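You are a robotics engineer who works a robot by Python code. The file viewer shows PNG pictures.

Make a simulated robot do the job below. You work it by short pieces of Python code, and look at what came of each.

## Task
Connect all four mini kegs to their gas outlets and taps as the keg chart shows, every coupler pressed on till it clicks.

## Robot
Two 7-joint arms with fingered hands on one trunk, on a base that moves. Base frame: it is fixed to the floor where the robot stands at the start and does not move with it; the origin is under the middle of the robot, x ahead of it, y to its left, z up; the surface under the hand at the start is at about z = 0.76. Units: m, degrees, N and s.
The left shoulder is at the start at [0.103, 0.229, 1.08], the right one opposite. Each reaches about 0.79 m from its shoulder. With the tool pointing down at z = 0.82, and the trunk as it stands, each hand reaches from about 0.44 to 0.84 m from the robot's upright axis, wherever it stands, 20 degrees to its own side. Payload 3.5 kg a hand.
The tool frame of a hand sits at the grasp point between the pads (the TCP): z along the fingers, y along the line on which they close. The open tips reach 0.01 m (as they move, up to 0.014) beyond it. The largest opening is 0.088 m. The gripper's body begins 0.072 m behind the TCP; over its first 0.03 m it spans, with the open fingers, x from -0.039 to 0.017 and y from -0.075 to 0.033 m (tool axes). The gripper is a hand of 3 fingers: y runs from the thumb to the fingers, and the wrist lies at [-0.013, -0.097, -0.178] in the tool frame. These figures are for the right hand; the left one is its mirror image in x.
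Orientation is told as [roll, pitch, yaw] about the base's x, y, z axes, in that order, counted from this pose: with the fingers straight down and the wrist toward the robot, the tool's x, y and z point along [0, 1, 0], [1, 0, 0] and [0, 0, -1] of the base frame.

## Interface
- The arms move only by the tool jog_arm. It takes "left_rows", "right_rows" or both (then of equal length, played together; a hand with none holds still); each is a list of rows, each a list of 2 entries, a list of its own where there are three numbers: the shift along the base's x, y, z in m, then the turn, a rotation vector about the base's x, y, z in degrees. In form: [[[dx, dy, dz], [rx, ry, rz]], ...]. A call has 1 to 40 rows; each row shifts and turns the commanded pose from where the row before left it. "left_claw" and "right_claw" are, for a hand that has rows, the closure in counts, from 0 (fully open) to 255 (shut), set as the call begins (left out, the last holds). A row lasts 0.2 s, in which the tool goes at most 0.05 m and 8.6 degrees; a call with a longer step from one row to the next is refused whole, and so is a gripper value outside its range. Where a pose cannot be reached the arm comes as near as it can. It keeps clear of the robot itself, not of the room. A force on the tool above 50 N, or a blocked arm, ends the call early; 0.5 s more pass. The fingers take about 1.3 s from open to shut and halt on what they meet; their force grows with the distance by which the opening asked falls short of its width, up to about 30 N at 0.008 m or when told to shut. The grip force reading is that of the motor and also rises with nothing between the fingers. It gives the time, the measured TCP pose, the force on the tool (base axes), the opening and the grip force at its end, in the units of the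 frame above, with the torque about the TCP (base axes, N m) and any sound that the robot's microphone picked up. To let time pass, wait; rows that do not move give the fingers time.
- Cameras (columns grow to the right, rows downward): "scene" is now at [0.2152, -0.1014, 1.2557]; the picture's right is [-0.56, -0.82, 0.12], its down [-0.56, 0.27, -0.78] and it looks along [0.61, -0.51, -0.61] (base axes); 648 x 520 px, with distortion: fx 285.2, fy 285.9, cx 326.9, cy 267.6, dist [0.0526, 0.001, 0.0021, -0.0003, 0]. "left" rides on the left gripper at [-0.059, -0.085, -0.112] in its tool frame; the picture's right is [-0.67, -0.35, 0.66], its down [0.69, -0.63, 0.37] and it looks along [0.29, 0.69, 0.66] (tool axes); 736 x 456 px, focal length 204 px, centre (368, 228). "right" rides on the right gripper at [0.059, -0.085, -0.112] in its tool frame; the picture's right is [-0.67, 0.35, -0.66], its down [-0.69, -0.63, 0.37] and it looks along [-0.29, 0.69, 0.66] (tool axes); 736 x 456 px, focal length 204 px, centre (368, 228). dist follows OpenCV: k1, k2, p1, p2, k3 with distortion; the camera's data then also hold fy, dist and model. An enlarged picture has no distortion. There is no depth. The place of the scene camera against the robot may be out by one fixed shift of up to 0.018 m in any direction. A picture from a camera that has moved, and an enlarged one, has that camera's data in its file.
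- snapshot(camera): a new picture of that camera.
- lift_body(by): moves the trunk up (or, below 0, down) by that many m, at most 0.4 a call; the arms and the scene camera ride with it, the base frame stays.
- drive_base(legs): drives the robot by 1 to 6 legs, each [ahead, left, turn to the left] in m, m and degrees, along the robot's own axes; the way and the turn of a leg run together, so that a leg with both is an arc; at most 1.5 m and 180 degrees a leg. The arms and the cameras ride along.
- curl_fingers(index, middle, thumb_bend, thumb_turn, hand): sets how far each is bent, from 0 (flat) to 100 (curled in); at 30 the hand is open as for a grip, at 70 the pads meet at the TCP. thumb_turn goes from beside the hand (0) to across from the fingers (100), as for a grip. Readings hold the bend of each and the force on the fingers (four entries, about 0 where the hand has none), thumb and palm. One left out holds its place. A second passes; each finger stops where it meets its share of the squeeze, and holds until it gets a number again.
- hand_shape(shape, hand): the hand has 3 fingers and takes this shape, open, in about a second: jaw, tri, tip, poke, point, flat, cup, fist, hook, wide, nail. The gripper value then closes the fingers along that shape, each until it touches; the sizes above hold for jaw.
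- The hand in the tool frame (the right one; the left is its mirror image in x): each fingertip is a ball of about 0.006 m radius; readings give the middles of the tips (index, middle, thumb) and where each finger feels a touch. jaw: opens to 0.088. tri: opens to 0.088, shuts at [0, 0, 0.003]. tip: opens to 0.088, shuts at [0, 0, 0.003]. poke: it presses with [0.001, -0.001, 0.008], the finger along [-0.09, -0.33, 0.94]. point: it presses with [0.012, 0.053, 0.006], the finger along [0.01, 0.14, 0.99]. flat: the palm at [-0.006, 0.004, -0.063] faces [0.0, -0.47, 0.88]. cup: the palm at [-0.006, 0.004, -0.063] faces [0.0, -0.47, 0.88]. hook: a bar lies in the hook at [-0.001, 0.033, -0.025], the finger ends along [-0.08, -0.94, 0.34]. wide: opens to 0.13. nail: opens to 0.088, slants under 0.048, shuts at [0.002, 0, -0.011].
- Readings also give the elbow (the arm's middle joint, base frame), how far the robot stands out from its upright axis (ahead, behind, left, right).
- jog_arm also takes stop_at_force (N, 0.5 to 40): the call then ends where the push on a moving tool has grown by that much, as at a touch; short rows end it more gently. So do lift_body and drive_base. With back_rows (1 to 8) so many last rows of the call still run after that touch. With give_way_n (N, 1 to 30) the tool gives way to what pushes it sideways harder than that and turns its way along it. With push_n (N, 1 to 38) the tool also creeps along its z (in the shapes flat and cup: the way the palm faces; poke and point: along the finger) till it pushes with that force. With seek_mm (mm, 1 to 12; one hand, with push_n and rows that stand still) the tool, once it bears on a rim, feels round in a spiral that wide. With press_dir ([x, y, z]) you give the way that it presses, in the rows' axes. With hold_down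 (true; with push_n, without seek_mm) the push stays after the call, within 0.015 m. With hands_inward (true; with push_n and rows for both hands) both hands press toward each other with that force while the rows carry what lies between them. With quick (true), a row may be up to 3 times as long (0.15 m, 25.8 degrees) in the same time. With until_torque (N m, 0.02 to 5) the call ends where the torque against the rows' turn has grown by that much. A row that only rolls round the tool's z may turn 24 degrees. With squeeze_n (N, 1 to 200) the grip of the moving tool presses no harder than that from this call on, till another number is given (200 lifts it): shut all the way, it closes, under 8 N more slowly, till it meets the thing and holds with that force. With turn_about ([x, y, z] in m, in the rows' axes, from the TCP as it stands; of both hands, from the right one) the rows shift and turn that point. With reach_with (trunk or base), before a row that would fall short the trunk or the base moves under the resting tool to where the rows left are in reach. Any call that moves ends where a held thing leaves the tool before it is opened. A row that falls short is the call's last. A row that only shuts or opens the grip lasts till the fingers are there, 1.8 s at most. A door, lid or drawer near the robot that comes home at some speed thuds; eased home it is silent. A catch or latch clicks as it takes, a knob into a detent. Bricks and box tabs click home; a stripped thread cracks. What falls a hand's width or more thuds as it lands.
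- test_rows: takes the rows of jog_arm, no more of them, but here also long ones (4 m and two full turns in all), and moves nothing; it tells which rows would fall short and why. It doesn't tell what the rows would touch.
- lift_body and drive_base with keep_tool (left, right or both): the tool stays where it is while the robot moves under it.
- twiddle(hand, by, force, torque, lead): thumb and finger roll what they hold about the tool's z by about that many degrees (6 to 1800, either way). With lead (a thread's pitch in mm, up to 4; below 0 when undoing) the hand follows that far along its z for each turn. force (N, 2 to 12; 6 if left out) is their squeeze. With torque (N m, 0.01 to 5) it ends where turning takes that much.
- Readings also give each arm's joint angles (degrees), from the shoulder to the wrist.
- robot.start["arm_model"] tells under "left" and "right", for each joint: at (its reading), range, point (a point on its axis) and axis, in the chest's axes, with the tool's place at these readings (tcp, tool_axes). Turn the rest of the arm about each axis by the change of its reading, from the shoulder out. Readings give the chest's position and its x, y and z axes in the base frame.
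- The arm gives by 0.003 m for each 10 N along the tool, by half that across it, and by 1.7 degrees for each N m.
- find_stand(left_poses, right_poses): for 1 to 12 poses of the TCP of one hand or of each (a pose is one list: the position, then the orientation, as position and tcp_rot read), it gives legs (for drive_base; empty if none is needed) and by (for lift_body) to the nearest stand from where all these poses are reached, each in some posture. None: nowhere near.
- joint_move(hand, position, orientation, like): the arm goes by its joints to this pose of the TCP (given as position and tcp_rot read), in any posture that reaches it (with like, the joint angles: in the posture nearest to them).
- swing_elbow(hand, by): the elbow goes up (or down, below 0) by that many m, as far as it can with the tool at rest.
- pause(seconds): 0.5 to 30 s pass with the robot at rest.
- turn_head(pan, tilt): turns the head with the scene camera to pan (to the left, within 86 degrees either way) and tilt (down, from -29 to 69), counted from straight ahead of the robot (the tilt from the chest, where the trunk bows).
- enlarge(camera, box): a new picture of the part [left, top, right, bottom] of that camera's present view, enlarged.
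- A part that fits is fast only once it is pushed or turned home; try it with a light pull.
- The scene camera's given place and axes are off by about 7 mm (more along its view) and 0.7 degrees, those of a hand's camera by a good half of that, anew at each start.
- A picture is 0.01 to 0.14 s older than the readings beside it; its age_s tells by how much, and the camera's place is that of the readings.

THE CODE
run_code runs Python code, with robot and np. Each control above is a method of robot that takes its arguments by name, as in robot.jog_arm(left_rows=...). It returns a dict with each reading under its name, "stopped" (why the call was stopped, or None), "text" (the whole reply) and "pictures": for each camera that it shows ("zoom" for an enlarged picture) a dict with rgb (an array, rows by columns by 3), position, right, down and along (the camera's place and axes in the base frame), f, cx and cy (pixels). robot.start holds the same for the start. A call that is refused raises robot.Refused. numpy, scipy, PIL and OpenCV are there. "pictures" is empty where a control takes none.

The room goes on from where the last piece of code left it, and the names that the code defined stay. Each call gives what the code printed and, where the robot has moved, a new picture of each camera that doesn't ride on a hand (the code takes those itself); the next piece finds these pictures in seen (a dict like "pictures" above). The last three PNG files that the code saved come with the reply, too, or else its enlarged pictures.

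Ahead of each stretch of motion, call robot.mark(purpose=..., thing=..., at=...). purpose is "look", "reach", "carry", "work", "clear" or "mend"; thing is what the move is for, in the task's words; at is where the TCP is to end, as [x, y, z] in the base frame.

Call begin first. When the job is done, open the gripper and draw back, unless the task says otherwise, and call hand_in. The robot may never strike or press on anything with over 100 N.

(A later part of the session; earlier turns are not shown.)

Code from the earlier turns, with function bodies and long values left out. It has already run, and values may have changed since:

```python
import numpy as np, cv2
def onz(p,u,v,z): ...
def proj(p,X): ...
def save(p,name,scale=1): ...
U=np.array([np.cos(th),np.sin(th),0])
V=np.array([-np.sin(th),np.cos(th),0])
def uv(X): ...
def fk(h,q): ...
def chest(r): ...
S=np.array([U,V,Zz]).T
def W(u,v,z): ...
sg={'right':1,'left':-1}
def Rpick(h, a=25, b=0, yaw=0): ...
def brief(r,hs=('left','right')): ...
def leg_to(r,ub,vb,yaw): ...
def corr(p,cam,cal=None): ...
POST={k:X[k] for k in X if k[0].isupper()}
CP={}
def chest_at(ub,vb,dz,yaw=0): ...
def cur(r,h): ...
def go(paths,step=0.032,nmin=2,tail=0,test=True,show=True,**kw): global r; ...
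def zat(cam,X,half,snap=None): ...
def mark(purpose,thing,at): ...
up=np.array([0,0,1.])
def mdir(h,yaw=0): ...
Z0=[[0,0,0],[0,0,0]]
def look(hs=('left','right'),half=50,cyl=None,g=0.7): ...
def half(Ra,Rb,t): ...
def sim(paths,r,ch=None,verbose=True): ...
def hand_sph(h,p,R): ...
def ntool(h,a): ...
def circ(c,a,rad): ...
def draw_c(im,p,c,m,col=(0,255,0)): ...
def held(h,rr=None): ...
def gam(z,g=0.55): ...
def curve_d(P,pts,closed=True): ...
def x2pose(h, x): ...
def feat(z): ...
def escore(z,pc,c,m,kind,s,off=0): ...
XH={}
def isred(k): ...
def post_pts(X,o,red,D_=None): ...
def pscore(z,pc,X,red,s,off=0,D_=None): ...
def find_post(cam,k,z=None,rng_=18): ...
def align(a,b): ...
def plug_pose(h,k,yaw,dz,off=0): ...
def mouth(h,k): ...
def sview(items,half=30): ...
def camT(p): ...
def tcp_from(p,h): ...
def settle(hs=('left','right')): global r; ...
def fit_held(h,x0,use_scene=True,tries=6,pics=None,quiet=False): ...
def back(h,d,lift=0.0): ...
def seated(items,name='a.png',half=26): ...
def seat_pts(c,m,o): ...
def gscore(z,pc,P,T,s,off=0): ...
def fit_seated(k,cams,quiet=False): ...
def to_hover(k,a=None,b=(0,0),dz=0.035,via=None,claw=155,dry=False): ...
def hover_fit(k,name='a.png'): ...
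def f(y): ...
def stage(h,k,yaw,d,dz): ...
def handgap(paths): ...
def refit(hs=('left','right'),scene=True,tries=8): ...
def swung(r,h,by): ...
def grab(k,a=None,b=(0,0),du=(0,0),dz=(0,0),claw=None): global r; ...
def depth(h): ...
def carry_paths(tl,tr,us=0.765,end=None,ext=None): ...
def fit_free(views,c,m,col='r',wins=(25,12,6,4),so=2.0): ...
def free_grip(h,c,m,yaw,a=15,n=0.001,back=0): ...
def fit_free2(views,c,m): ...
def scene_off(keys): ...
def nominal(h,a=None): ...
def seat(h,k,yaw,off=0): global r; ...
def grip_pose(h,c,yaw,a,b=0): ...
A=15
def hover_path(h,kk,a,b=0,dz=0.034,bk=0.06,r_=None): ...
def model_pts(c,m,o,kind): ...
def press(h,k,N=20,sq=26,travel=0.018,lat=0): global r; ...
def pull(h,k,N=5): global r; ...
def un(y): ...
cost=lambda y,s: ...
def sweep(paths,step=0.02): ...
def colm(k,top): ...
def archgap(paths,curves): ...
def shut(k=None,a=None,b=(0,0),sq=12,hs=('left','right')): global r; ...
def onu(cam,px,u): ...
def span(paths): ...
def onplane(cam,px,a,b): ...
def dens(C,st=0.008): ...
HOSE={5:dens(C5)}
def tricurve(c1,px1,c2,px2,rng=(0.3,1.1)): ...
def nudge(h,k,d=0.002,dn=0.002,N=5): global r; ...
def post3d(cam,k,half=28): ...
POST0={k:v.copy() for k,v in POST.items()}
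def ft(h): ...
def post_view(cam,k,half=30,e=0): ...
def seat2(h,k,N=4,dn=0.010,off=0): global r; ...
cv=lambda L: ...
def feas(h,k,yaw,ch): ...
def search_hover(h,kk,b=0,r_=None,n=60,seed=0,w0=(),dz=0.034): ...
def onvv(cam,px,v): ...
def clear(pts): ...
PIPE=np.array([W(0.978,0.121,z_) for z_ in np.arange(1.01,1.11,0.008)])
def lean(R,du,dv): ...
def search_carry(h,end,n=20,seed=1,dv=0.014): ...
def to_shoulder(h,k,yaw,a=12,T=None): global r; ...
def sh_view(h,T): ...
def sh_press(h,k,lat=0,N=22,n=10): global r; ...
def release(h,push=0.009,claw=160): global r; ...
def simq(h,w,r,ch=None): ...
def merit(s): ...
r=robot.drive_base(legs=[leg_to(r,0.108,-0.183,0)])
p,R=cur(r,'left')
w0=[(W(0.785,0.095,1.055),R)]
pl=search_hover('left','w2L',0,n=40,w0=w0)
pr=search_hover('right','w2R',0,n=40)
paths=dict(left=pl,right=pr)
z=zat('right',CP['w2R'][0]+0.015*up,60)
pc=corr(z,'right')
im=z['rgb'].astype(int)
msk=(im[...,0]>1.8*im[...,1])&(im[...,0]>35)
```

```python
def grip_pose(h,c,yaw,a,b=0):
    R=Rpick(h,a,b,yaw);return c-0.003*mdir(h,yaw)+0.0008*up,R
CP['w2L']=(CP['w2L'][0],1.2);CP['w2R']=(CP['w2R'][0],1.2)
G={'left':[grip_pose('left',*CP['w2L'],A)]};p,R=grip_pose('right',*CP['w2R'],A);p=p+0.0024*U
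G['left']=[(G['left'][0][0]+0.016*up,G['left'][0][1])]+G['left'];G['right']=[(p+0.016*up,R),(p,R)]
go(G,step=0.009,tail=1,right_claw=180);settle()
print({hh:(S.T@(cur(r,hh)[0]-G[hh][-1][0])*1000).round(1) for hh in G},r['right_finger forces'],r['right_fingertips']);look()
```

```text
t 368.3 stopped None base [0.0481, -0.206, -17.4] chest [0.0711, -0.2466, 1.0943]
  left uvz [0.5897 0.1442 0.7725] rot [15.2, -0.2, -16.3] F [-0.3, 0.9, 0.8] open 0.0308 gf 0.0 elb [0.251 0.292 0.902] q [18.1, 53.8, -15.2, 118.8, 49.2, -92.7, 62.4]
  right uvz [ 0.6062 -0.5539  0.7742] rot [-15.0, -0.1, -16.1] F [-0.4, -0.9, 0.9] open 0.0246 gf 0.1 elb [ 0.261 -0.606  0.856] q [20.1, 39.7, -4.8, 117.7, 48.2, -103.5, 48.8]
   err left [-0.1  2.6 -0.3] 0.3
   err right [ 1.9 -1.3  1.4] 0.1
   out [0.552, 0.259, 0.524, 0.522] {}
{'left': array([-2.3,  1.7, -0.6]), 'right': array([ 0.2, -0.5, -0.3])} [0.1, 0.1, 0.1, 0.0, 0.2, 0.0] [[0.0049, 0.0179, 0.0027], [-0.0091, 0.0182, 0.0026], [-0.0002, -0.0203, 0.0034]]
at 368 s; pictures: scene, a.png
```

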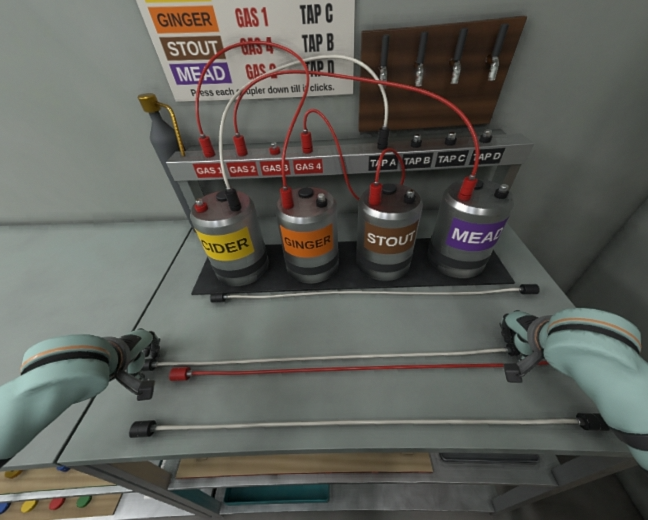

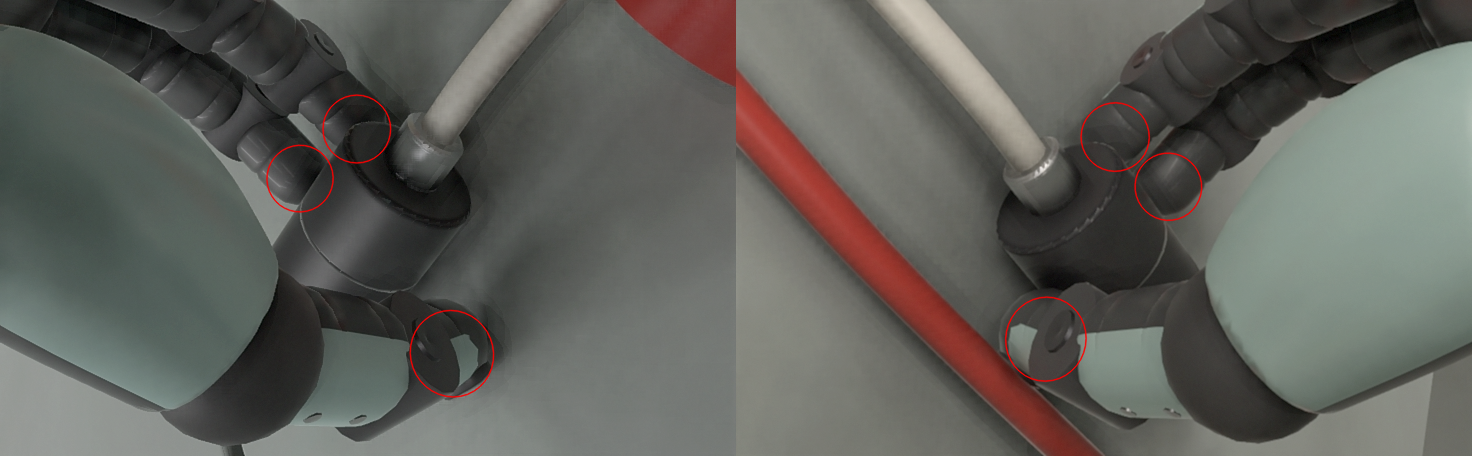

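```python
CP['w2R']=(CP['w2R'][0]+0.002*U,1.2)
shut('w2')
for hh in sg: nominal(hh)
refit(scene=False,tries=4)
for hh in sg: depth(hh)
```

```text
t 369.6 stopped None base [0.0481, -0.206, -17.4] chest [0.0712, -0.2467, 1.0943]
  left uvz [0.5911 0.1436 0.7724] rot [15.2, -0.2, -16.3] F [0.1, -0.9, 0.9] open 0.0159 gf 11.8 elb [0.25  0.289 0.9  ] q [18.6, 53.6, -15.3, 118.4, 49.3, -92.8, 62.3]
  right uvz [ 0.6048 -0.5533  0.7721] rot [-15.0, -0.1, -16.1] F [1.2, 1.1, 0.5] open 0.0191 gf 12.4 elb [ 0.26  -0.604  0.856] q [19.9, 39.7, -4.8, 117.9, 48.1, -103.4, 48.9]
left [7.8, 4.0, 0.0, 0.2, 10.9, 0.0] [[-0.0052, 0.0137, 0.0039], [0.009, 0.0151, 0.0034], [0.0002, -0.0157, 0.0027]]
right [7.6, 3.8, 0.1, 0.1, 11.7, 0.0] [[0.0034, 0.0152, 0.0034], [-0.0086, 0.0164, 0.0027], [0.0, -0.0145, 0.0024]]
left in hand mm [ 1.4 -0.4 -1.3] tilt [19.2  1.2] off [8. 2.] score -63.7 tipdist [15.9 15.4 15.9] along [-4.2  9.  -0.2]
     mouths [(np.float64(-63.7), [14.4, -0.1, 3.2], [19.0, 1.0]), (np.float64(-62.2), [14.5, 0.4, 3.7], [20.0, 2.0]), (np.float64(-61.0), [15.4, 0.5, 3.6], [17.0, 0.0])]
     [7.8, 4.0, 0.0, 0.2, 10.9, 0.0]
right in hand mm [-2.3  0.9  1.1] tilt [16.4 -1.2] off [-1. -1.] score -53.0 tipdist [14.7 15.6 15.6] along [-5.1  6.2 -1.5]
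     mouths [(np.float64(-53.0), [-15.4, 0.6, 5.0], [16.0, -1.0]), (np.float64(-52.8), [-15.5, 0.8, 5.2], [16.0, -1.0]), (np.float64(-52.8), [-15.5, 0.8, 5.2], [16.0, -1.0])]
     [7.6, 3.8, 0.1, 0.1, 11.7, 0.0]
    right tips beyond the axis, mm (index, middle, thumb) [ 3.8 -0.3  1.9]
    left tips beyond the axis, mm (index, middle, thumb) [7.1 2.  4.2]
at 370 s; pictures: scene, l.png, r.png
```

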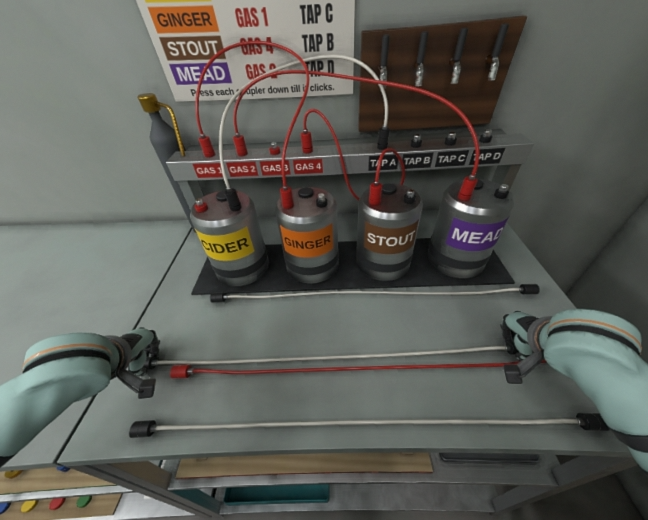

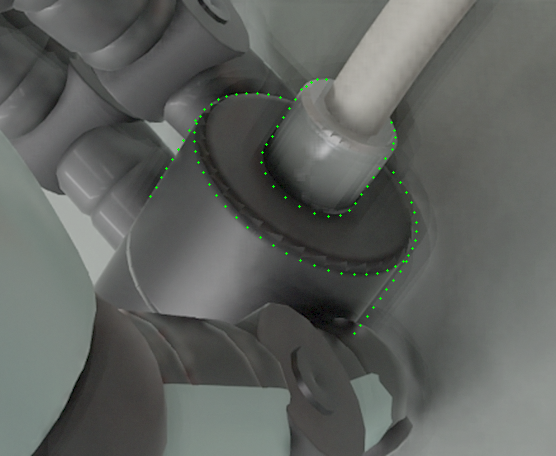

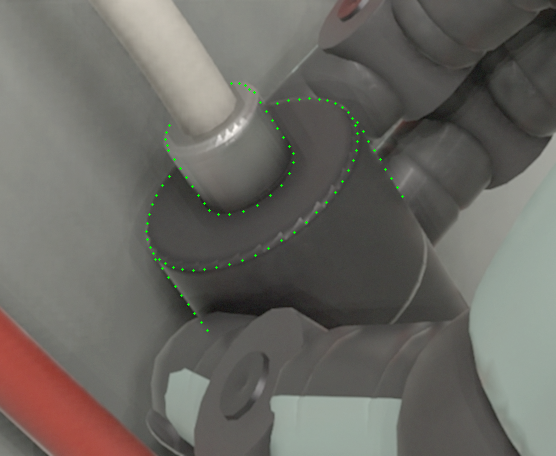

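```python
HOSE[2]=dens(np.array([POST['Gr']+0.025*up,W(0.845,-0.132,1.05),W(0.885,-0.155,1.11),W(0.95,-0.185,1.16),W(1.03,-0.19,1.20),W(1.10,-0.11,1.21),W(1.09,0.0,1.20),W(1.02,0.06,1.15),W(0.98,0.058,1.09),POST['G1']+0.025*up]))
def gap(h,p,R,c):
    C,rr=hand_sph(h,p,R);return round((np.linalg.norm(C[:,None]-c[None],axis=2)-rr[:,None]).min()-0.004,3)
ch=chest_at(0.175,-0.24,0.03)
for yw in(45,50,55,60):
    e,q,cl,L=feas('right','TC',yw,ch);print('TC',yw,round(e,3),q.round(),cl,round(L,3),[gap('right',*plug_pose('right','TC',yw,dz),HOSE[4]) for dz in(0.03,-0.012)])
for yw in(10,20,30):
    e,q,cl,L=feas('left','Gb',yw,ch);print('Gb',yw,round(e,3),q.round(),cl,round(L,3),[gap('left',*plug_pose('left','Gb',yw,dz),np.vstack([HOSE[2],colm('Gr',0.02)])) for dz in(0.03,-0.012)])
YL,YR=18,54
QL=plug_pose('left','Gb',YL,0.012)[1];QR=plug_pose('right','TC',YR,0.012)[1];QL0=plug_pose('left','Gb',26,0.012)[1];QR0=plug_pose('right','TC',42,0.012)[1]
wl=search_carry('left',(W(0.70,-0.02,1.06),lean(QL0,2,0)),dv=0.022);wr=search_carry('right',(W(0.70,-0.53,1.09),lean(QR0,2,0)),dv=0.006)
wl[1]=(wl[1][0]-0.035*V,wl[1][1]);wr[1]=(wr[1][0]+0.01*V,wr[1][1])
paths=dict(left=wl,right=wr);sim(paths,r);handgap(paths);span(paths)
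```

```text
TC 45 0.0 [ 66.  28.  -1.  71.  35. -52.  98.] (np.float64(0.181), np.float64(0.211)) 0.512 [np.float64(0.022), np.float64(0.007)]
TC 50 0.0 [ 67.  31.  -3.  68.  45. -50.  90.] (np.float64(0.19), np.float64(0.203)) 0.519 [np.float64(0.032), np.float64(0.019)]
TC 55 0.0 [ 68.  33.  -4.  64.  56. -48.  81.] (np.float64(0.2), np.float64(0.197)) 0.527 [np.float64(0.04), np.float64(0.03)]
TC 60 0.0 [ 70.  35.  -5.  60.  69. -47.  70.] (np.float64(0.212), np.float64(0.194)) 0.538 [np.float64(0.049), np.float64(0.042)]
Gb 10 0.0 [ 54. -14. -11.  91. -30. -95. 151.] (np.float64(0.11), np.float64(0.557)) 0.453 [np.float64(0.015), np.float64(0.015)]
Gb 20 0.0 [ 51.  -9. -12.  98. -20. -89. 141.] (np.float64(0.097), np.float64(0.583)) 0.43 [np.float64(0.012), np.float64(0.012)]
Gb 30 0.0 [ 49.  -5. -11. 102.  -8. -84. 132.] (np.float64(0.089), np.float64(0.613)) 0.413 [np.float64(0.009), np.float64(0.006)]
left (0.9, 0.32) {'err': np.float64(0.0), 'table': np.float64(0.119), 'rack': np.float64(0.733), 'q': array([  48.167,   18.108,   -5.546,  127.63 ,   28.571, -118.116,  145.46 ]), 'q6': np.float64(-118.116), 'q7': np.float64(145.46), 'q2': np.float64(44.792), 'q4': np.float64(128.038)}
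right (0.9, 0.58) {'err': np.float64(0.0), 'table': np.float64(0.112), 'rack': np.float64(0.141), 'q': array([  47.582,   24.322,   26.922,  121.953,   59.323, -105.259,  108.376]), 'q6': np.float64(-115.323), 'q7': np.float64(108.376), 'q2': np.float64(34.833), 'q4': np.float64(124.671)}
left 23 maxerr 0.0002 min table 0.119 min rack 0.733 qend [  48.   18.   -5.  128.   28. -118.  145.] q6 min -119.0
right 23 maxerr 0.0002 min table 0.111 min rack 0.141 qend [  48.   24.   27.  122.   59. -106.  108.] q6 min -116.0
every row is in reach
left fingertips at the last pose, as now bent (base frame): [[0.677, -0.221, 1.065], [0.673, -0.217, 1.051], [0.655, -0.241, 1.06]]
right fingertips at the last pose, as now bent (base frame): [[0.521, -0.727, 1.094], [0.517, -0.729, 1.081], [0.506, -0.701, 1.09]]
hand gap 0.41 keg gap 0.09
span [0.651, 0.639, 0.625, 0.609, 0.59, 0.572, 0.556, 0.545, 0.539, 0.533, 0.528, 0.524, 0.519, 0.516, 0.512, 0.509, 0.507, 0.506, 0.505, 0.506, 0.508, 0.511, 0.512]
tiltL [5.0, 6.0, 9.0, 13.0, 17.0, 21.0, 25.0, 29.0, 33.0, 37.0, 41.0, 46.0, 50.0, 54.0, 58.0, 63.0, 67.0, 71.0, 76.0, 80.0, 84.0, 87.0, 88.0]
tiltR [2.0, 4.0, 7.0, 11.0, 15.0, 19.0, 24.0, 28.0, 32.0, 37.0, 41.0, 45.0, 50.0, 54.0, 58.0, 63.0, 67.0, 71.0, 76.0, 80.0, 84.0, 87.0, 88.0]
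at 370 s; pictures: scene
```

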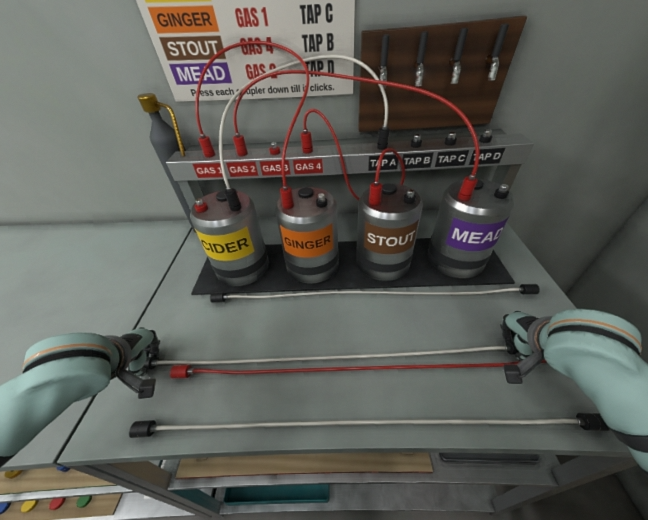

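```python
YR=50
def carry_w(h,end,vm,zm=0.95,fr=0.5,dv=0.014):
    p,R=cur(r,h);P=uv(p);T=uv(end[0])
    return [(p+W(0.0,sg[h]*dv,0.05),half(R,end[1],0.05)),(W(0.5*P[0]+0.5*T[0],vm,zm),half(R,end[1],fr)),end]
wl=carry_w('left',wl[-1],0.048,fr=0.48,dv=0.02);wr=carry_w('right',wr[-1],-0.538,zm=0.96,fr=0.52,dv=0.006)
paths=dict(left=wl,right=wr);span(paths);sl,sr=simq('left',wl,r),simq('right',wr,r);print(sl,sr)
mark('carry','white beer line for the GINGER keg',wl[-1][0])
go(paths,tail=0,squeeze_n=10)
ch=chest(r);pts=fk('right',r['right_joint angles'])[2]@ch[1].T+ch[0];cl=[clear(pts+t*W(0.067,-0.057,0)) for t in(0,0.5,1)];print(cl)
if not r['stopped'] and min(c[1] for c in cl)>0.11 and min(r['left_opening'],r['right_opening'])>0.012:
    r=robot.drive_base(legs=[leg_to(r,0.172,-0.24,0)]);brief(r);settle()
    refit(scene=False,tries=3)
    for hh in sg: depth(hh)
    P3={c:robot.snapshot(camera=c)['pictures'][c] for c in('left','right')}
    save(np.vstack([P3['left']['rgb'],P3['right']['rgb']]),'a.png')
```

```text
span [0.651, 0.639, 0.628, 0.618, 0.609, 0.6, 0.592, 0.584, 0.576, 0.569, 0.562, 0.556, 0.55, 0.545, 0.54, 0.535, 0.53, 0.526, 0.522, 0.518, 0.515, 0.512, 0.512]
tiltL [5.0, 6.0, 9.0, 13.0, 17.0, 21.0, 25.0, 29.0, 33.0, 37.0, 41.0, 46.0, 50.0, 54.0, 58.0, 63.0, 67.0, 71.0, 76.0, 80.0, 84.0, 87.0, 88.0]
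tiltR [2.0, 4.0, 7.0, 11.0, 15.0, 19.0, 24.0, 28.0, 32.0, 37.0, 41.0, 45.0, 50.0, 54.0, 58.0, 63.0, 67.0, 71.0, 76.0, 80.0, 84.0, 87.0, 88.0]
{'err': np.float64(8.616297629707272e-05), 'table': np.float64(0.125), 'rack': np.float64(0.733), 'q': array([  48.496 ,   21.1787,   -7.2552,  127.6561,   30.8276, -119.008 ,  149.1476]), 'q6': np.float64(-120.0726241550038), 'q7': np.float64(149.14760713785557), 'q2': np.float64(47.250972112155644), 'q4': np.float64(130.9700686462277)} {'err': np.float64(7.213073203968535e-05), 'table': np.float64(0.115), 'rack': np.float64(0.138), 'q': array([  47.8173,   23.8928,   27.1918,  121.9479,   59.2528, -105.6097,  108.0813]), 'q6': np.float64(-119.268817466722), 'q7': np.float64(108.08131634925898), 'q2': np.float64(37.12930425756181), 'q4': np.float64(125.34514544566717)}
t 375.5 stopped None base [0.0481, -0.206, -17.4] chest [0.0711, -0.2467, 1.0957]
  left uvz [ 0.702  -0.0214  1.0593] rot [-69.1, 2.0, 46.6] F [-0.1, 0.0, -0.8] open 0.0166 gf 10.7 elb [0.393 0.117 0.868] q [47.6, 19.4, -6.6, 126.8, 28.2, -116.2, 146.3]
  right uvz [ 0.7001 -0.5313  1.09  ] rot [72.6, 0.1, -65.0] F [0.3, -0.2, -0.7] open 0.0164 gf 10.1 elb [ 0.379 -0.545  0.882] q [45.0, 28.1, 24.4, 121.2, 59.5, -100.3, 109.8]
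   err left [ 2.  -1.4 -0.7] 0.2
   err right [ 0.1 -1.3  0. ] 0.5
   out [0.62, 0.259, 0.339, 0.452] {}
[(np.float64(0.121), np.float64(0.182)), (np.float64(0.111), np.float64(0.16)), (np.float64(0.109), np.float64(0.143))]
t 377.2 stopped None base [0.0917, -0.2746, -17.4] chest [0.1376, -0.3108, 1.094]
  left uvz [ 0.7689 -0.0778  1.0587] rot [-68.9, 2.0, 46.6] F [-0.2, 1.5, -1.4] open 0.0166 gf 10.2 elb [0.461 0.043 0.869] q [49.0, 16.4, -7.8, 129.4, 27.2, -121.3, 146.8]
  right uvz [ 0.7673 -0.5881  1.0879] rot [72.4, 0.2, -64.7] F [-0.4, 0.3, -0.2] open 0.0164 gf 10.0 elb [ 0.434 -0.61   0.881] q [43.3, 29.7, 27.6, 123.0, 63.5, -101.4, 110.3]
left in hand mm [ 2.7  0.7 -1.7] tilt [16.5  0.9] off [2. 1.] score -55.6 tipdist [14.9 13.8 15.8] along [-5.8  8.9 -2.6]
     mouths [(np.float64(-55.6), [15.9, 0.9, 2.2], [17.0, 1.0]), (np.float64(-55.5), [16.0, 0.6, 2.2], [16.0, 0.0]), (np.float64(-55.2), [15.9, 1.1, 2.4], [17.0, 1.0])]
     [5.6, 3.5, 0.0, 0.1, 9.1, 0.0]
right in hand mm [-2.   0.8  0.9] tilt [12.5  1. ] off [-5. 11.] score -52.2 tipdist [15.6 15.5 15.6] along [-6.   7.1 -1.4]
     mouths [(np.float64(-52.2), [-15.4, 1.0, 3.8], [13.0, 1.0]), (np.float64(-51.3), [-15.6, 0.9, 4.7], [13.0, 0.0]), (np.float64(-46.2), [-15.5, 1.7, 4.1], [11.0, -0.0])]
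     [6.0, 3.2, 0.0, 0.0, 9.5, 0.0]
    right tips beyond the axis, mm (index, middle, thumb) [3.8 0.4 2.8]
    left tips beyond the axis, mm (index, middle, thumb) [7.  2.7 3.9]
at 378 s; pictures: scene, l.png, r.png, a.png
```

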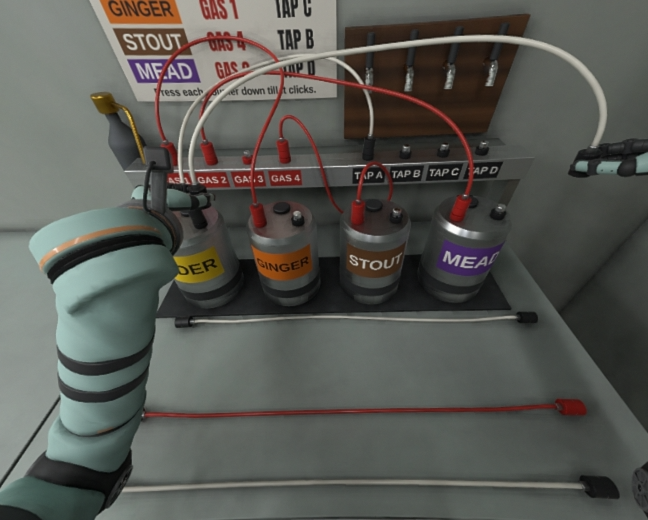

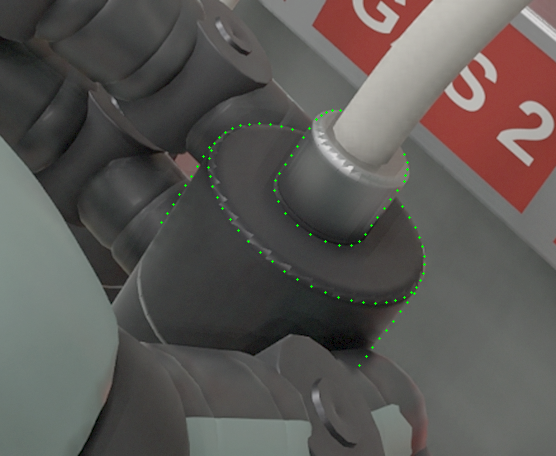

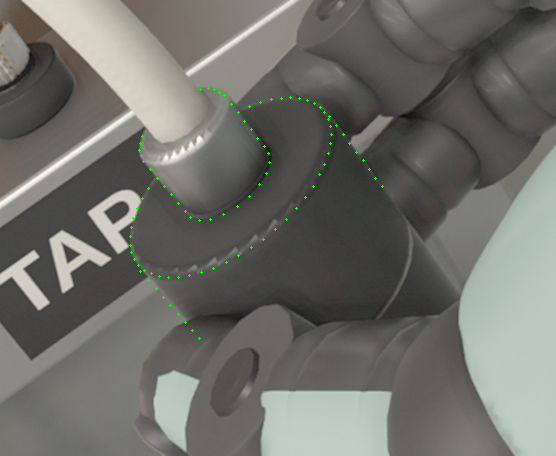

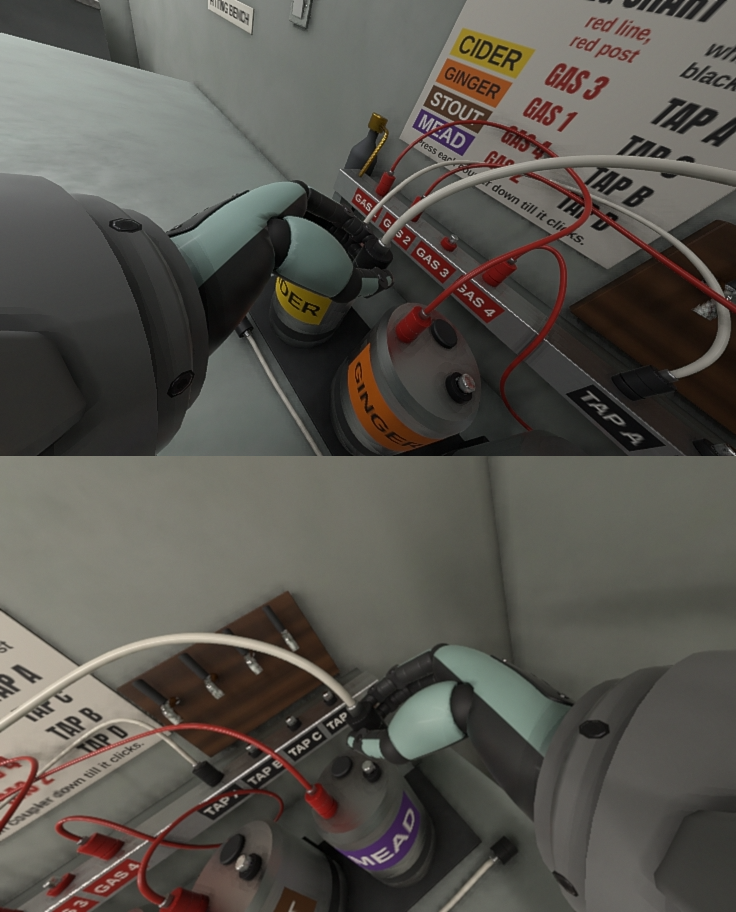

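```python
QL=plug_pose('left','Gb',YL,0.012)[1];QR=plug_pose('right','TC',YR,0.012)[1]
wl=[(W(0.762,-0.135,1.06),half(cur(r,'left')[1],QL,0.5)),(W(0.785,-0.193,1.03),QL),plug_pose('left','Gb',YL,0.009)]
wr=[(W(0.865,-0.575,1.095),half(cur(r,'right')[1],QR,0.6)),(W(0.945,-0.515,1.075),QR),plug_pose('right','TC',YR,0.012)]
paths=dict(left=wl,right=wr);sim(paths,r);handgap(paths)
archgap(paths,{'2':HOSE[2],'4':HOSE[4],'Gr':colm('Gr',0.02),'Sr':colm('Sr',0.06),'TD':colm('TD',0.001),'Mb':colm('Mb',0.001)})
mark('carry','white beer line: GINGER keg to TAP C',wl[-1][0])
go(paths,step=0.024,tail=1);settle()
refit(scene=False,tries=2)
for hh in sg: depth(hh)
print(mouth('left','Gb'),mouth('right','TC'))
save(np.hstack([post_view('left','Gb'),post_view('right','TC')]),'a.png')
```

```text
left 9 maxerr 0.0003 min table 0.105 min rack 0.559 qend [  59.    9.  -30.  100.    2. -112.  170.] q6 min -127.0
right 9 maxerr 0.0002 min table 0.113 min rack 0.15 qend [ 67.  20.  15.  72.  43. -59.  82.] q6 min -100.0
every row is in reach
left fingertips at the last pose, as now bent (base frame): [[0.751, -0.433, 1.008], [0.748, -0.43, 0.993], [0.733, -0.455, 1.004]]
right fingertips at the last pose, as now bent (base frame): [[0.797, -0.767, 1.066], [0.795, -0.77, 1.053], [0.781, -0.744, 1.062]]
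hand gap 0.246 keg gap 0.036
left 15 {'2': (np.float64(0.014), 14), '4': (np.float64(0.191), 14), 'Gr': (np.float64(0.017), 14), 'Sr': (np.float64(0.077), 14), 'TD': (np.float64(0.363), 14), 'Mb': (np.float64(0.323), 14)}
right 15 {'2': (np.float64(0.294), 14), '4': (np.float64(0.024), 14), 'Gr': (np.float64(0.362), 14), 'Sr': (np.float64(0.19), 14), 'TD': (np.float64(0.023), 14), 'Mb': (np.float64(0.057), 14)}
t 381.7 stopped None base [0.0912, -0.2778, -17.2] chest [0.1379, -0.3119, 1.0939]
  left uvz [ 0.8371 -0.2009  1.0039] rot [-73.3, 1.1, 54.7] F [-0.3, 0.2, -0.2] open 0.0165 gf 9.9 elb [ 0.491 -0.024  0.893] q [59.0, 8.0, -29.5, 98.9, 1.3, -110.8, 168.9]
  right uvz [ 0.9749 -0.4882  1.0619] rot [77.7, 1.0, -57.2] F [-0.7, 0.7, -0.2] open 0.0179 gf 9.9 elb [ 0.525 -0.526  0.95 ] q [66.7, 20.1, 15.9, 71.6, 43.3, -58.4, 81.1]
   err left [-1.8 -0.8  0.8] 0.2
   err right [-1.9 -0.4  1.4] 0.2
   out [0.832, 0.262, 0.287, 0.373] {}
left in hand mm [ 2.6  0.8 -2. ] tilt [18.  -1.5] off [ 1. 10.] score -56.5 tipdist [14.8 14.1 15.9] along [-6.   8.6 -2.3]
     mouths [(np.float64(-56.5), [15.7, 0.4, 2.3], [18.0, -2.0]), (np.float64(-56.5), [15.7, 0.5, 2.4], [18.0, -1.0])]
     [5.4, 3.3, 0.0, 0.1, 8.7, 0.0]
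right in hand mm [-2.   1.1  0. ] tilt [11.5 -1.2] off [12.  2.] score -57.9 tipdist [15.3 15.5 16. ] along [-6.5  6.6 -1.8]
     mouths [(np.float64(-57.9), [-15.4, 0.8, 2.8], [12.0, -1.0]), (np.float64(-57.8), [-15.6, 1.0, 2.7], [11.0, -1.0])]
     [6.8, 2.9, 0.1, 0.1, 9.8, 0.0]
    right tips beyond the axis, mm (index, middle, thumb) [4.5 1.3 2.4]
    left tips beyond the axis, mm (index, middle, thumb) [7.4 2.7 4.7]
(array([-2.1, -2.8, 11.3]), array([ 0.5, -2.9])) (array([-2. , -0.2, 13.5]), array([-2.1,  0.7]))
at 382 s; pictures: scene, l.png, r.png, a.png
```

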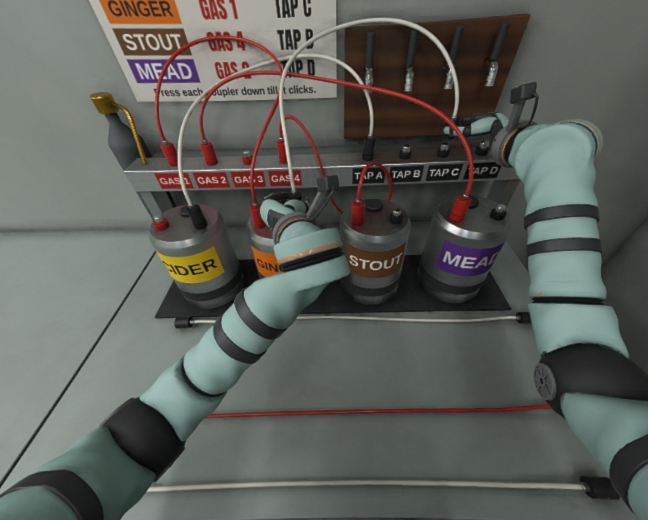

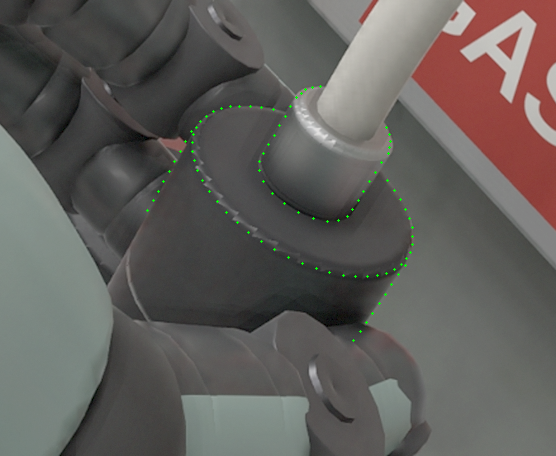

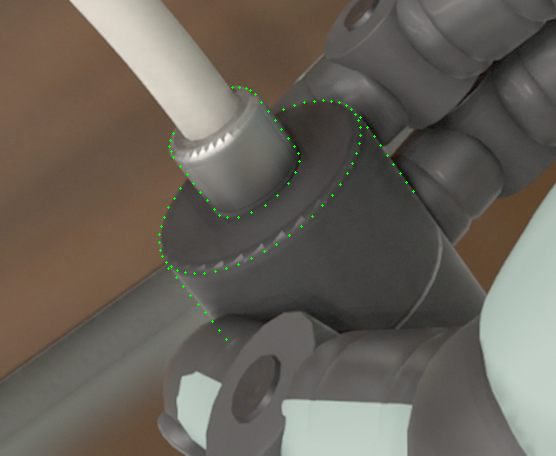

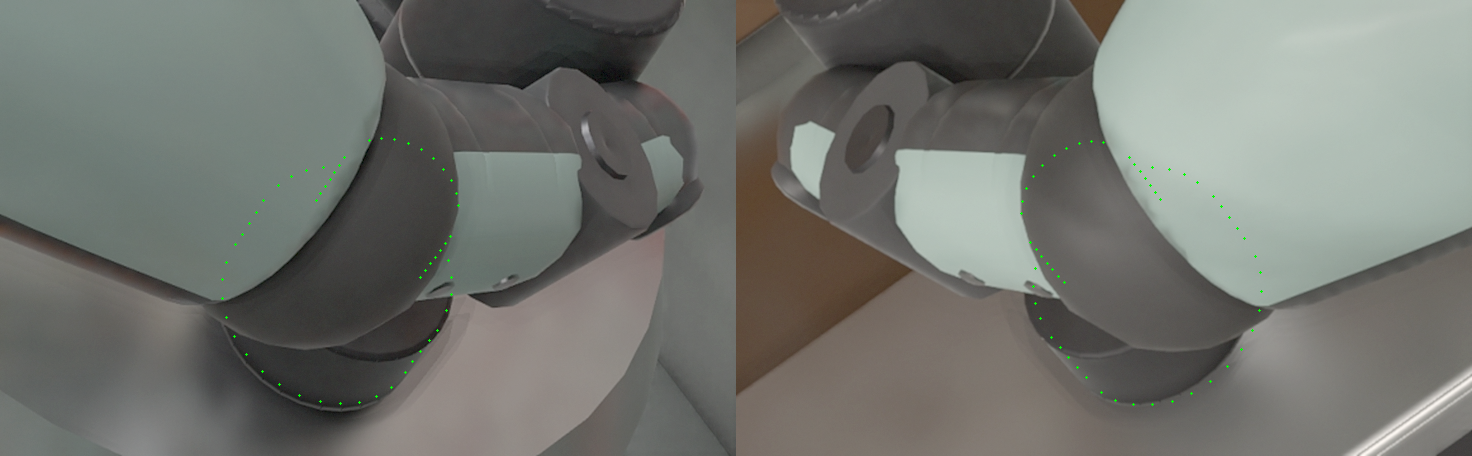

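```python
def post_off(cam,k,dx,dy,half=30):
    z=zat(cam,POST[k]-0.008*up,half);pc=corr(z,cam);X=POST[k]-0.016*up;d=(X-pc['position'])@np.array(pc['along'])
    e=(dx*np.array(pc['right'])+dy*np.array(pc['down']))*d/pc['f'];ray_=X-pc['position'];ray_/=np.linalg.norm(ray_);e=e-(e@ray_)*ray_;print(k,'moved',(S.T@e*1000).round(1));POST[k]=POST[k]+e
post_off('left','Gb',-2,6);post_off('right','TC',-8,0)
go(dict(left=[plug_pose('left','Gb',YL,0.005)],right=[plug_pose('right','TC',YR,0.008)]),step=0.005,tail=0,show=False);settle()
print(mouth('left','Gb'),mouth('right','TC'))
h='left';mark('work','black coupler onto the GINGER beer post',plug_pose(h,'Gb',YL,-0.011)[0])
z=seat2(h,'Gb',dn=0.012)
refit((h,),scene=False,tries=2);depth(h);print(mouth(h,'Gb'))
save(post_view('left','Gb'),'a.png')
```

```text
Gb moved [-0.3 -0.4 -0.4]
TC moved [0.3 0.7 0.4]
(array([-0.1,  0.9,  4.5]), array([0.1, 0.4])) (array([-1.3, -0.9,  8.8]), array([-0.3, -0. ]))
seat Gb 384.6 stopped in row 5 (le None ('F', array([ 0.1,  0. , -1.3]), 'M', array([-0.01,  0.03,  0.02])) [5.5, 4.1, 0.1, 0.1, 9.2, 0.0] mouth (array([ 0.5, -0.6, -5.1]), array([0.1, 0.2]))
left in hand mm [ 2.9  0.6 -2.5] tilt [14.4 -1.2] off [10.  2.] score -58.6 tipdist [14.3 14.9 15.9] along [-6.4  7.9 -2.2]
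     mouths [(np.float64(-58.6), [16.2, 0.3, 0.9], [14.0, -1.0]), (np.float64(-57.5), [16.4, 0.9, 1.5], [15.0, -1.0])]
     [5.5, 4.1, 0.1, 0.1, 9.2, 0.0]
    left tips beyond the axis, mm (index, middle, thumb) [7.4 2.3 5.2]
(array([-1. , -0.3, -5.2]), array([-3.3,  1.6]))
at 385 s; pictures: scene, l.png, a.png
```

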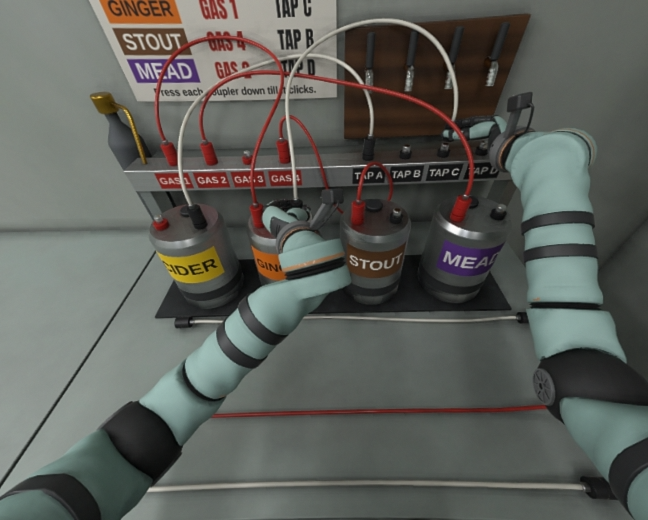

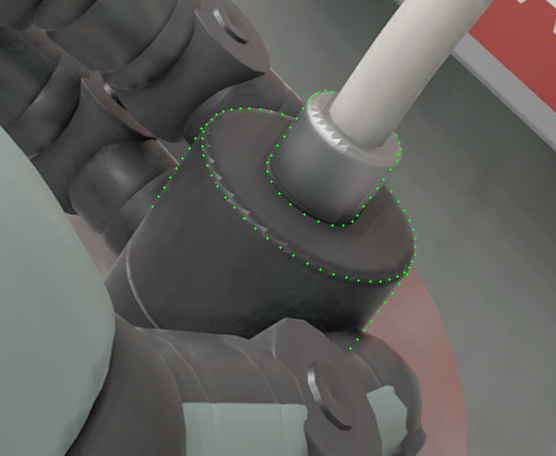

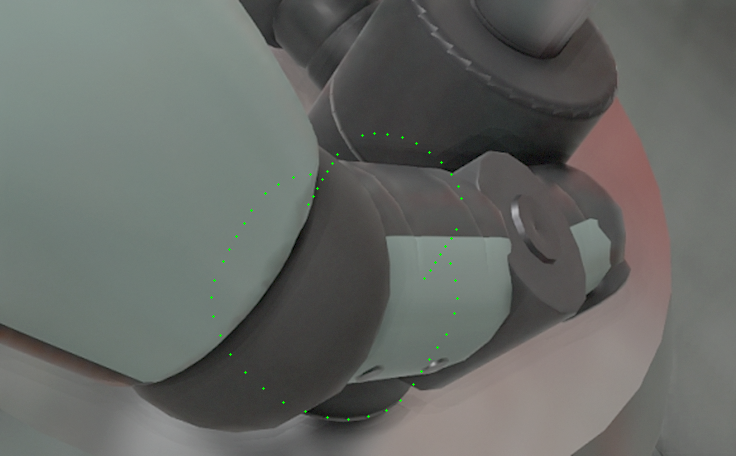

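```python
hd=press(h,'Gb',N=21,sq=23,travel=0.030,lat=W(-0.0005,-0.0012,-0.001));print(r['t'],ft(h),r[h+'_fingertips'])
if hd:
    pull(h,'Gb',N=4)
XH[h]=XH[h]+np.array([-0.0015,0,0,0,0]);refit((h,),scene=False,tries=4);depth(h);print(mouth(h,'Gb'))
save(post_view('left','Gb',40),'a.png')
```

```text
press Gb stopped in row 9 (left hand): the force on the tool changed  HEARD snap F [2.1, 1.5, 6.6] [14.0, 8.1, 0.1, 0.0, 20.9, 0.1] 0.0146
  mouth (array([ -2.1,  -2.2, -14.8]), array([-2.9,  1.9]))
386.8 ('F', array([1.6, 2.1, 6.6]), 'M', array([0.04, 0.02, 0.01])) [[-0.0084, 0.0138, 0.003], [0.009, 0.0153, 0.0027], [-0.0045, -0.0125, 0.0016]]
pull: None [-0.6, 1.2, -10.1] rose mm 6.1 heard None
  mouth (array([-1.6, -2.5, -9.6]), array([-3.2,  1.5]))
left in hand mm [ 0.8  0.5 -3.5] tilt [20.4  3.5] off [-11.  -2.] score -18.9 tipdist [14.7 14.4 12.9] along [-5.7 10.7  0. ]
     mouths [(np.float64(-18.9), [13.6, 1.4, 1.3], [20.0, 3.0]), (np.float64(-17.9), [15.8, 0.8, 0.4], [15.0, -0.0]), (np.float64(-17.9), [16.0, 0.7, 1.3], [16.0, -1.0])]
     [10.9, 7.5, 0.1, 0.0, 18.6, 0.0]
    left tips beyond the axis, mm (index, middle, thumb) [8.7 2.9 4.8]
(array([-0.1, -1.9, -7.2]), array([3.9, 4.1]))
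at 389 s; pictures: scene, l.png, a.png
```

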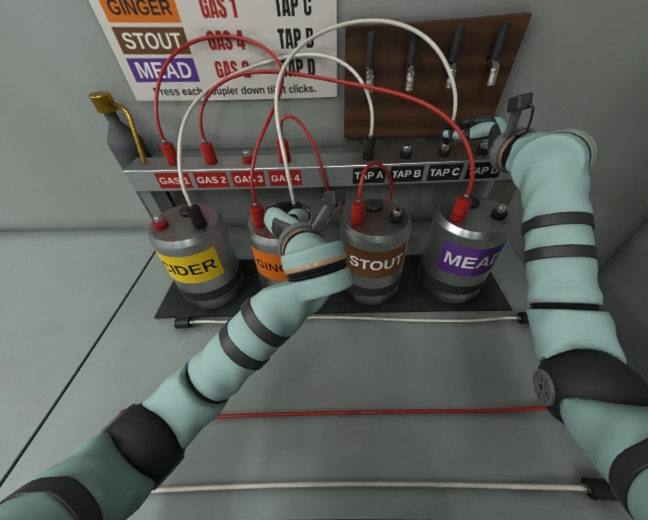

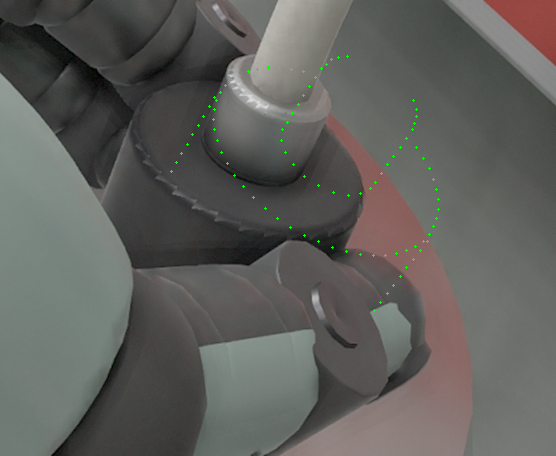

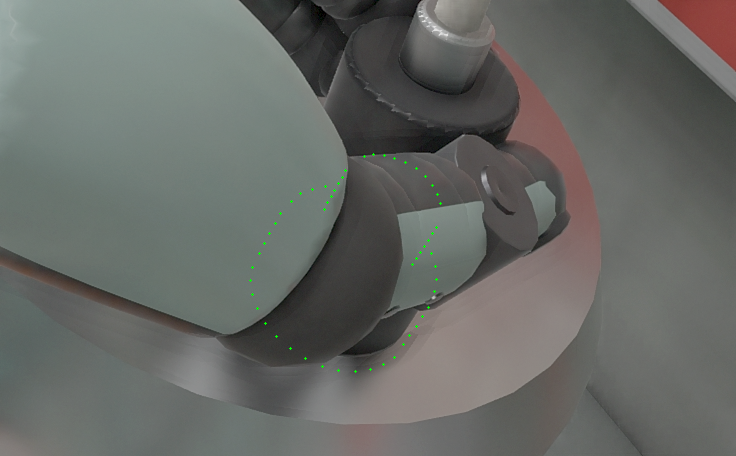

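```python
mark('clear','black coupler on the GINGER beer post',back('left',0.07,0.015)[0])
r=robot.jog_arm(left_rows=[[[0,0,-0.004],[0,0,0]]]*4);print(r.get('heard'),ft('left'))
r=robot.jog_arm(left_rows=[[[0,0,0.002],[0,0,0]],Z0],left_claw=162,squeeze_n=12);settle();print(r.get('heard'),ft('left'),r['left_opening'])
refit(('right',),scene=False,tries=2);depth('right');print(mouth('right','TC'))
save(np.hstack([post_view('left','Gb',40),post_view('right','TC')]),'a.png')
```

```text
None ('F', array([12.5,  0.9, 19.8]), 'M', array([ 0.26, -0.02, -0.09]))
None ('F', array([ 2.1, -0.4,  0.2]), 'M', array([-0.02, -0.02, -0.02])) 0.0221
right in hand mm [-1.9  0.2  0. ] tilt [10.3  0.6] off [-1.  2.] score -57.4 tipdist [14.3 14.8 15.4] along [-5.4  8.3 -1.6]
     mouths [(np.float64(-57.4), [-15.4, 0.3, 2.5], [10.0, 1.0]), (np.float64(-48.4), [-15.8, 0.8, 2.6], [8.0, -1.0])]
     [6.7, 2.6, 0.1, 0.1, 9.3, 0.1]
    right tips beyond the axis, mm (index, middle, thumb) [3.9 1.  3.2]
(array([ 0.1, -1.3,  9.4]), array([ 0.3, -2. ]))
at 392 s; pictures: scene, r.png, a.png
```

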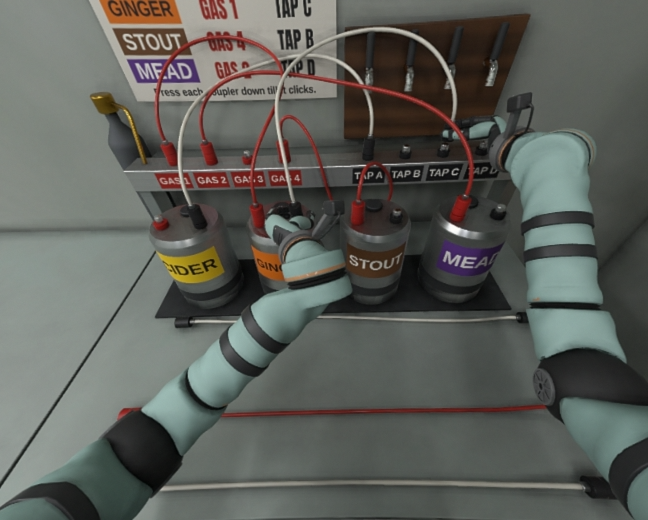

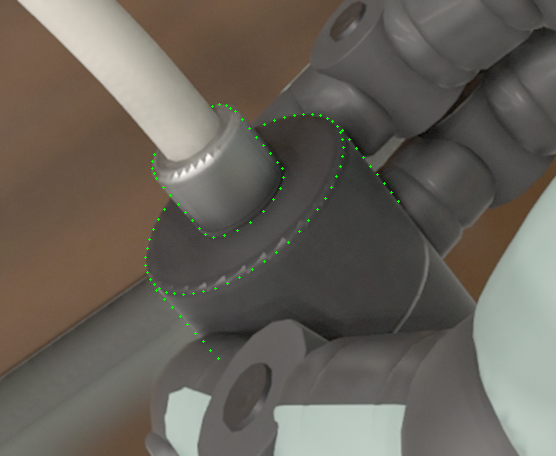

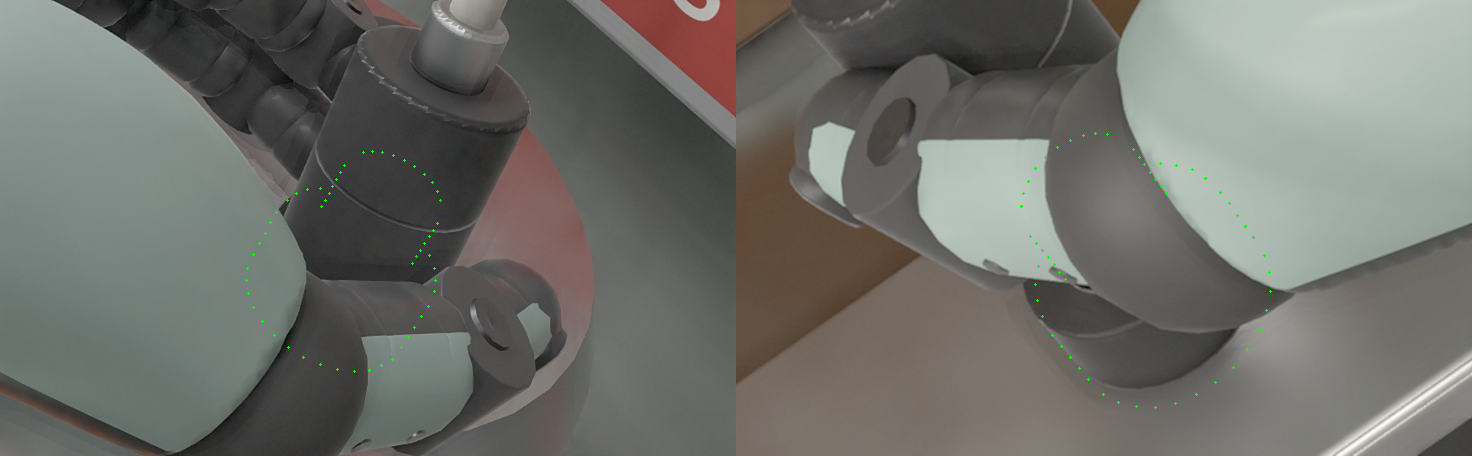

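```python
def collar(cam,k,base=None,half=30,show=True):
    X=(POST0[k] if base is None else base);z=zat(cam,X-0.008*up,half);pc=corr(z,cam)
    P,T=post_pts(X,pc['position'],isred(k));a=proj(pc,P);sel=np.argsort(-a[:,1])[:13];P,T=P[sel],T[sel]
    g=[(gscore(z,pc,P,T,1.5,np.array([x,y]))-0.0012*(x*x+y*y),x,y) for x in range(-30,31,2) for y in range(-34,35,2)];b=max(g)
    C=X-0.016*up;d=(C-pc['position'])@np.array(pc['along']);e=(b[1]*np.array(pc['right'])+b[2]*np.array(pc['down']))*d/pc['f']
    ray_=C-pc['position'];ray_/=np.linalg.norm(ray_);e=e-(e@ray_)*ray_;POST[k]=X+e;print(k,'collar px',b[1:],'score',round(b[0],1),'offset',(S.T@e*1000).round(1))
    im=gam(z,0.55)
    for q in proj(pc,post_pts(POST[k],pc['position'],isred(k))[0]): cv2.circle(im,tuple(np.round(q).astype(int)),1,(0,255,0),-1)
    return im
p,R=cur(r,'left')
go(dict(left=[(p-0.012*R[:,2]+0.004*up,R),(p-0.075*R[:,2]+0.016*up,R)]),step=0.02,tail=1,show=False);settle()
i1=collar('right','TC');print(mouth('right','TC'))
save(np.hstack([i1,fit_seated('Gb',['left'])]),'a.png')
o=find_post('scene','Cr');print((S.T@o['e']*1000).round(1));fit_seated('Gr',['scene']);
```

```text
TC collar px (-6, -10) score 9.3 offset [ 0.8 -0.   0.9]
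(array([-1.7, -1.1,  8.4]), array([ 0.4, -2.2]))
Gb mouth mm [ -0.1  -0.5 -10.9] top leans (u,v) deg [0.9 6.5] offs [array([ -4., -12.])]
[-0.   0.5  0.4]
Gr mouth mm [  0.   -0.1 -10.3] top leans (u,v) deg [0.3 0.7] offs [array([ 24., -10.])]
at 393 s; pictures: scene, a.png
```

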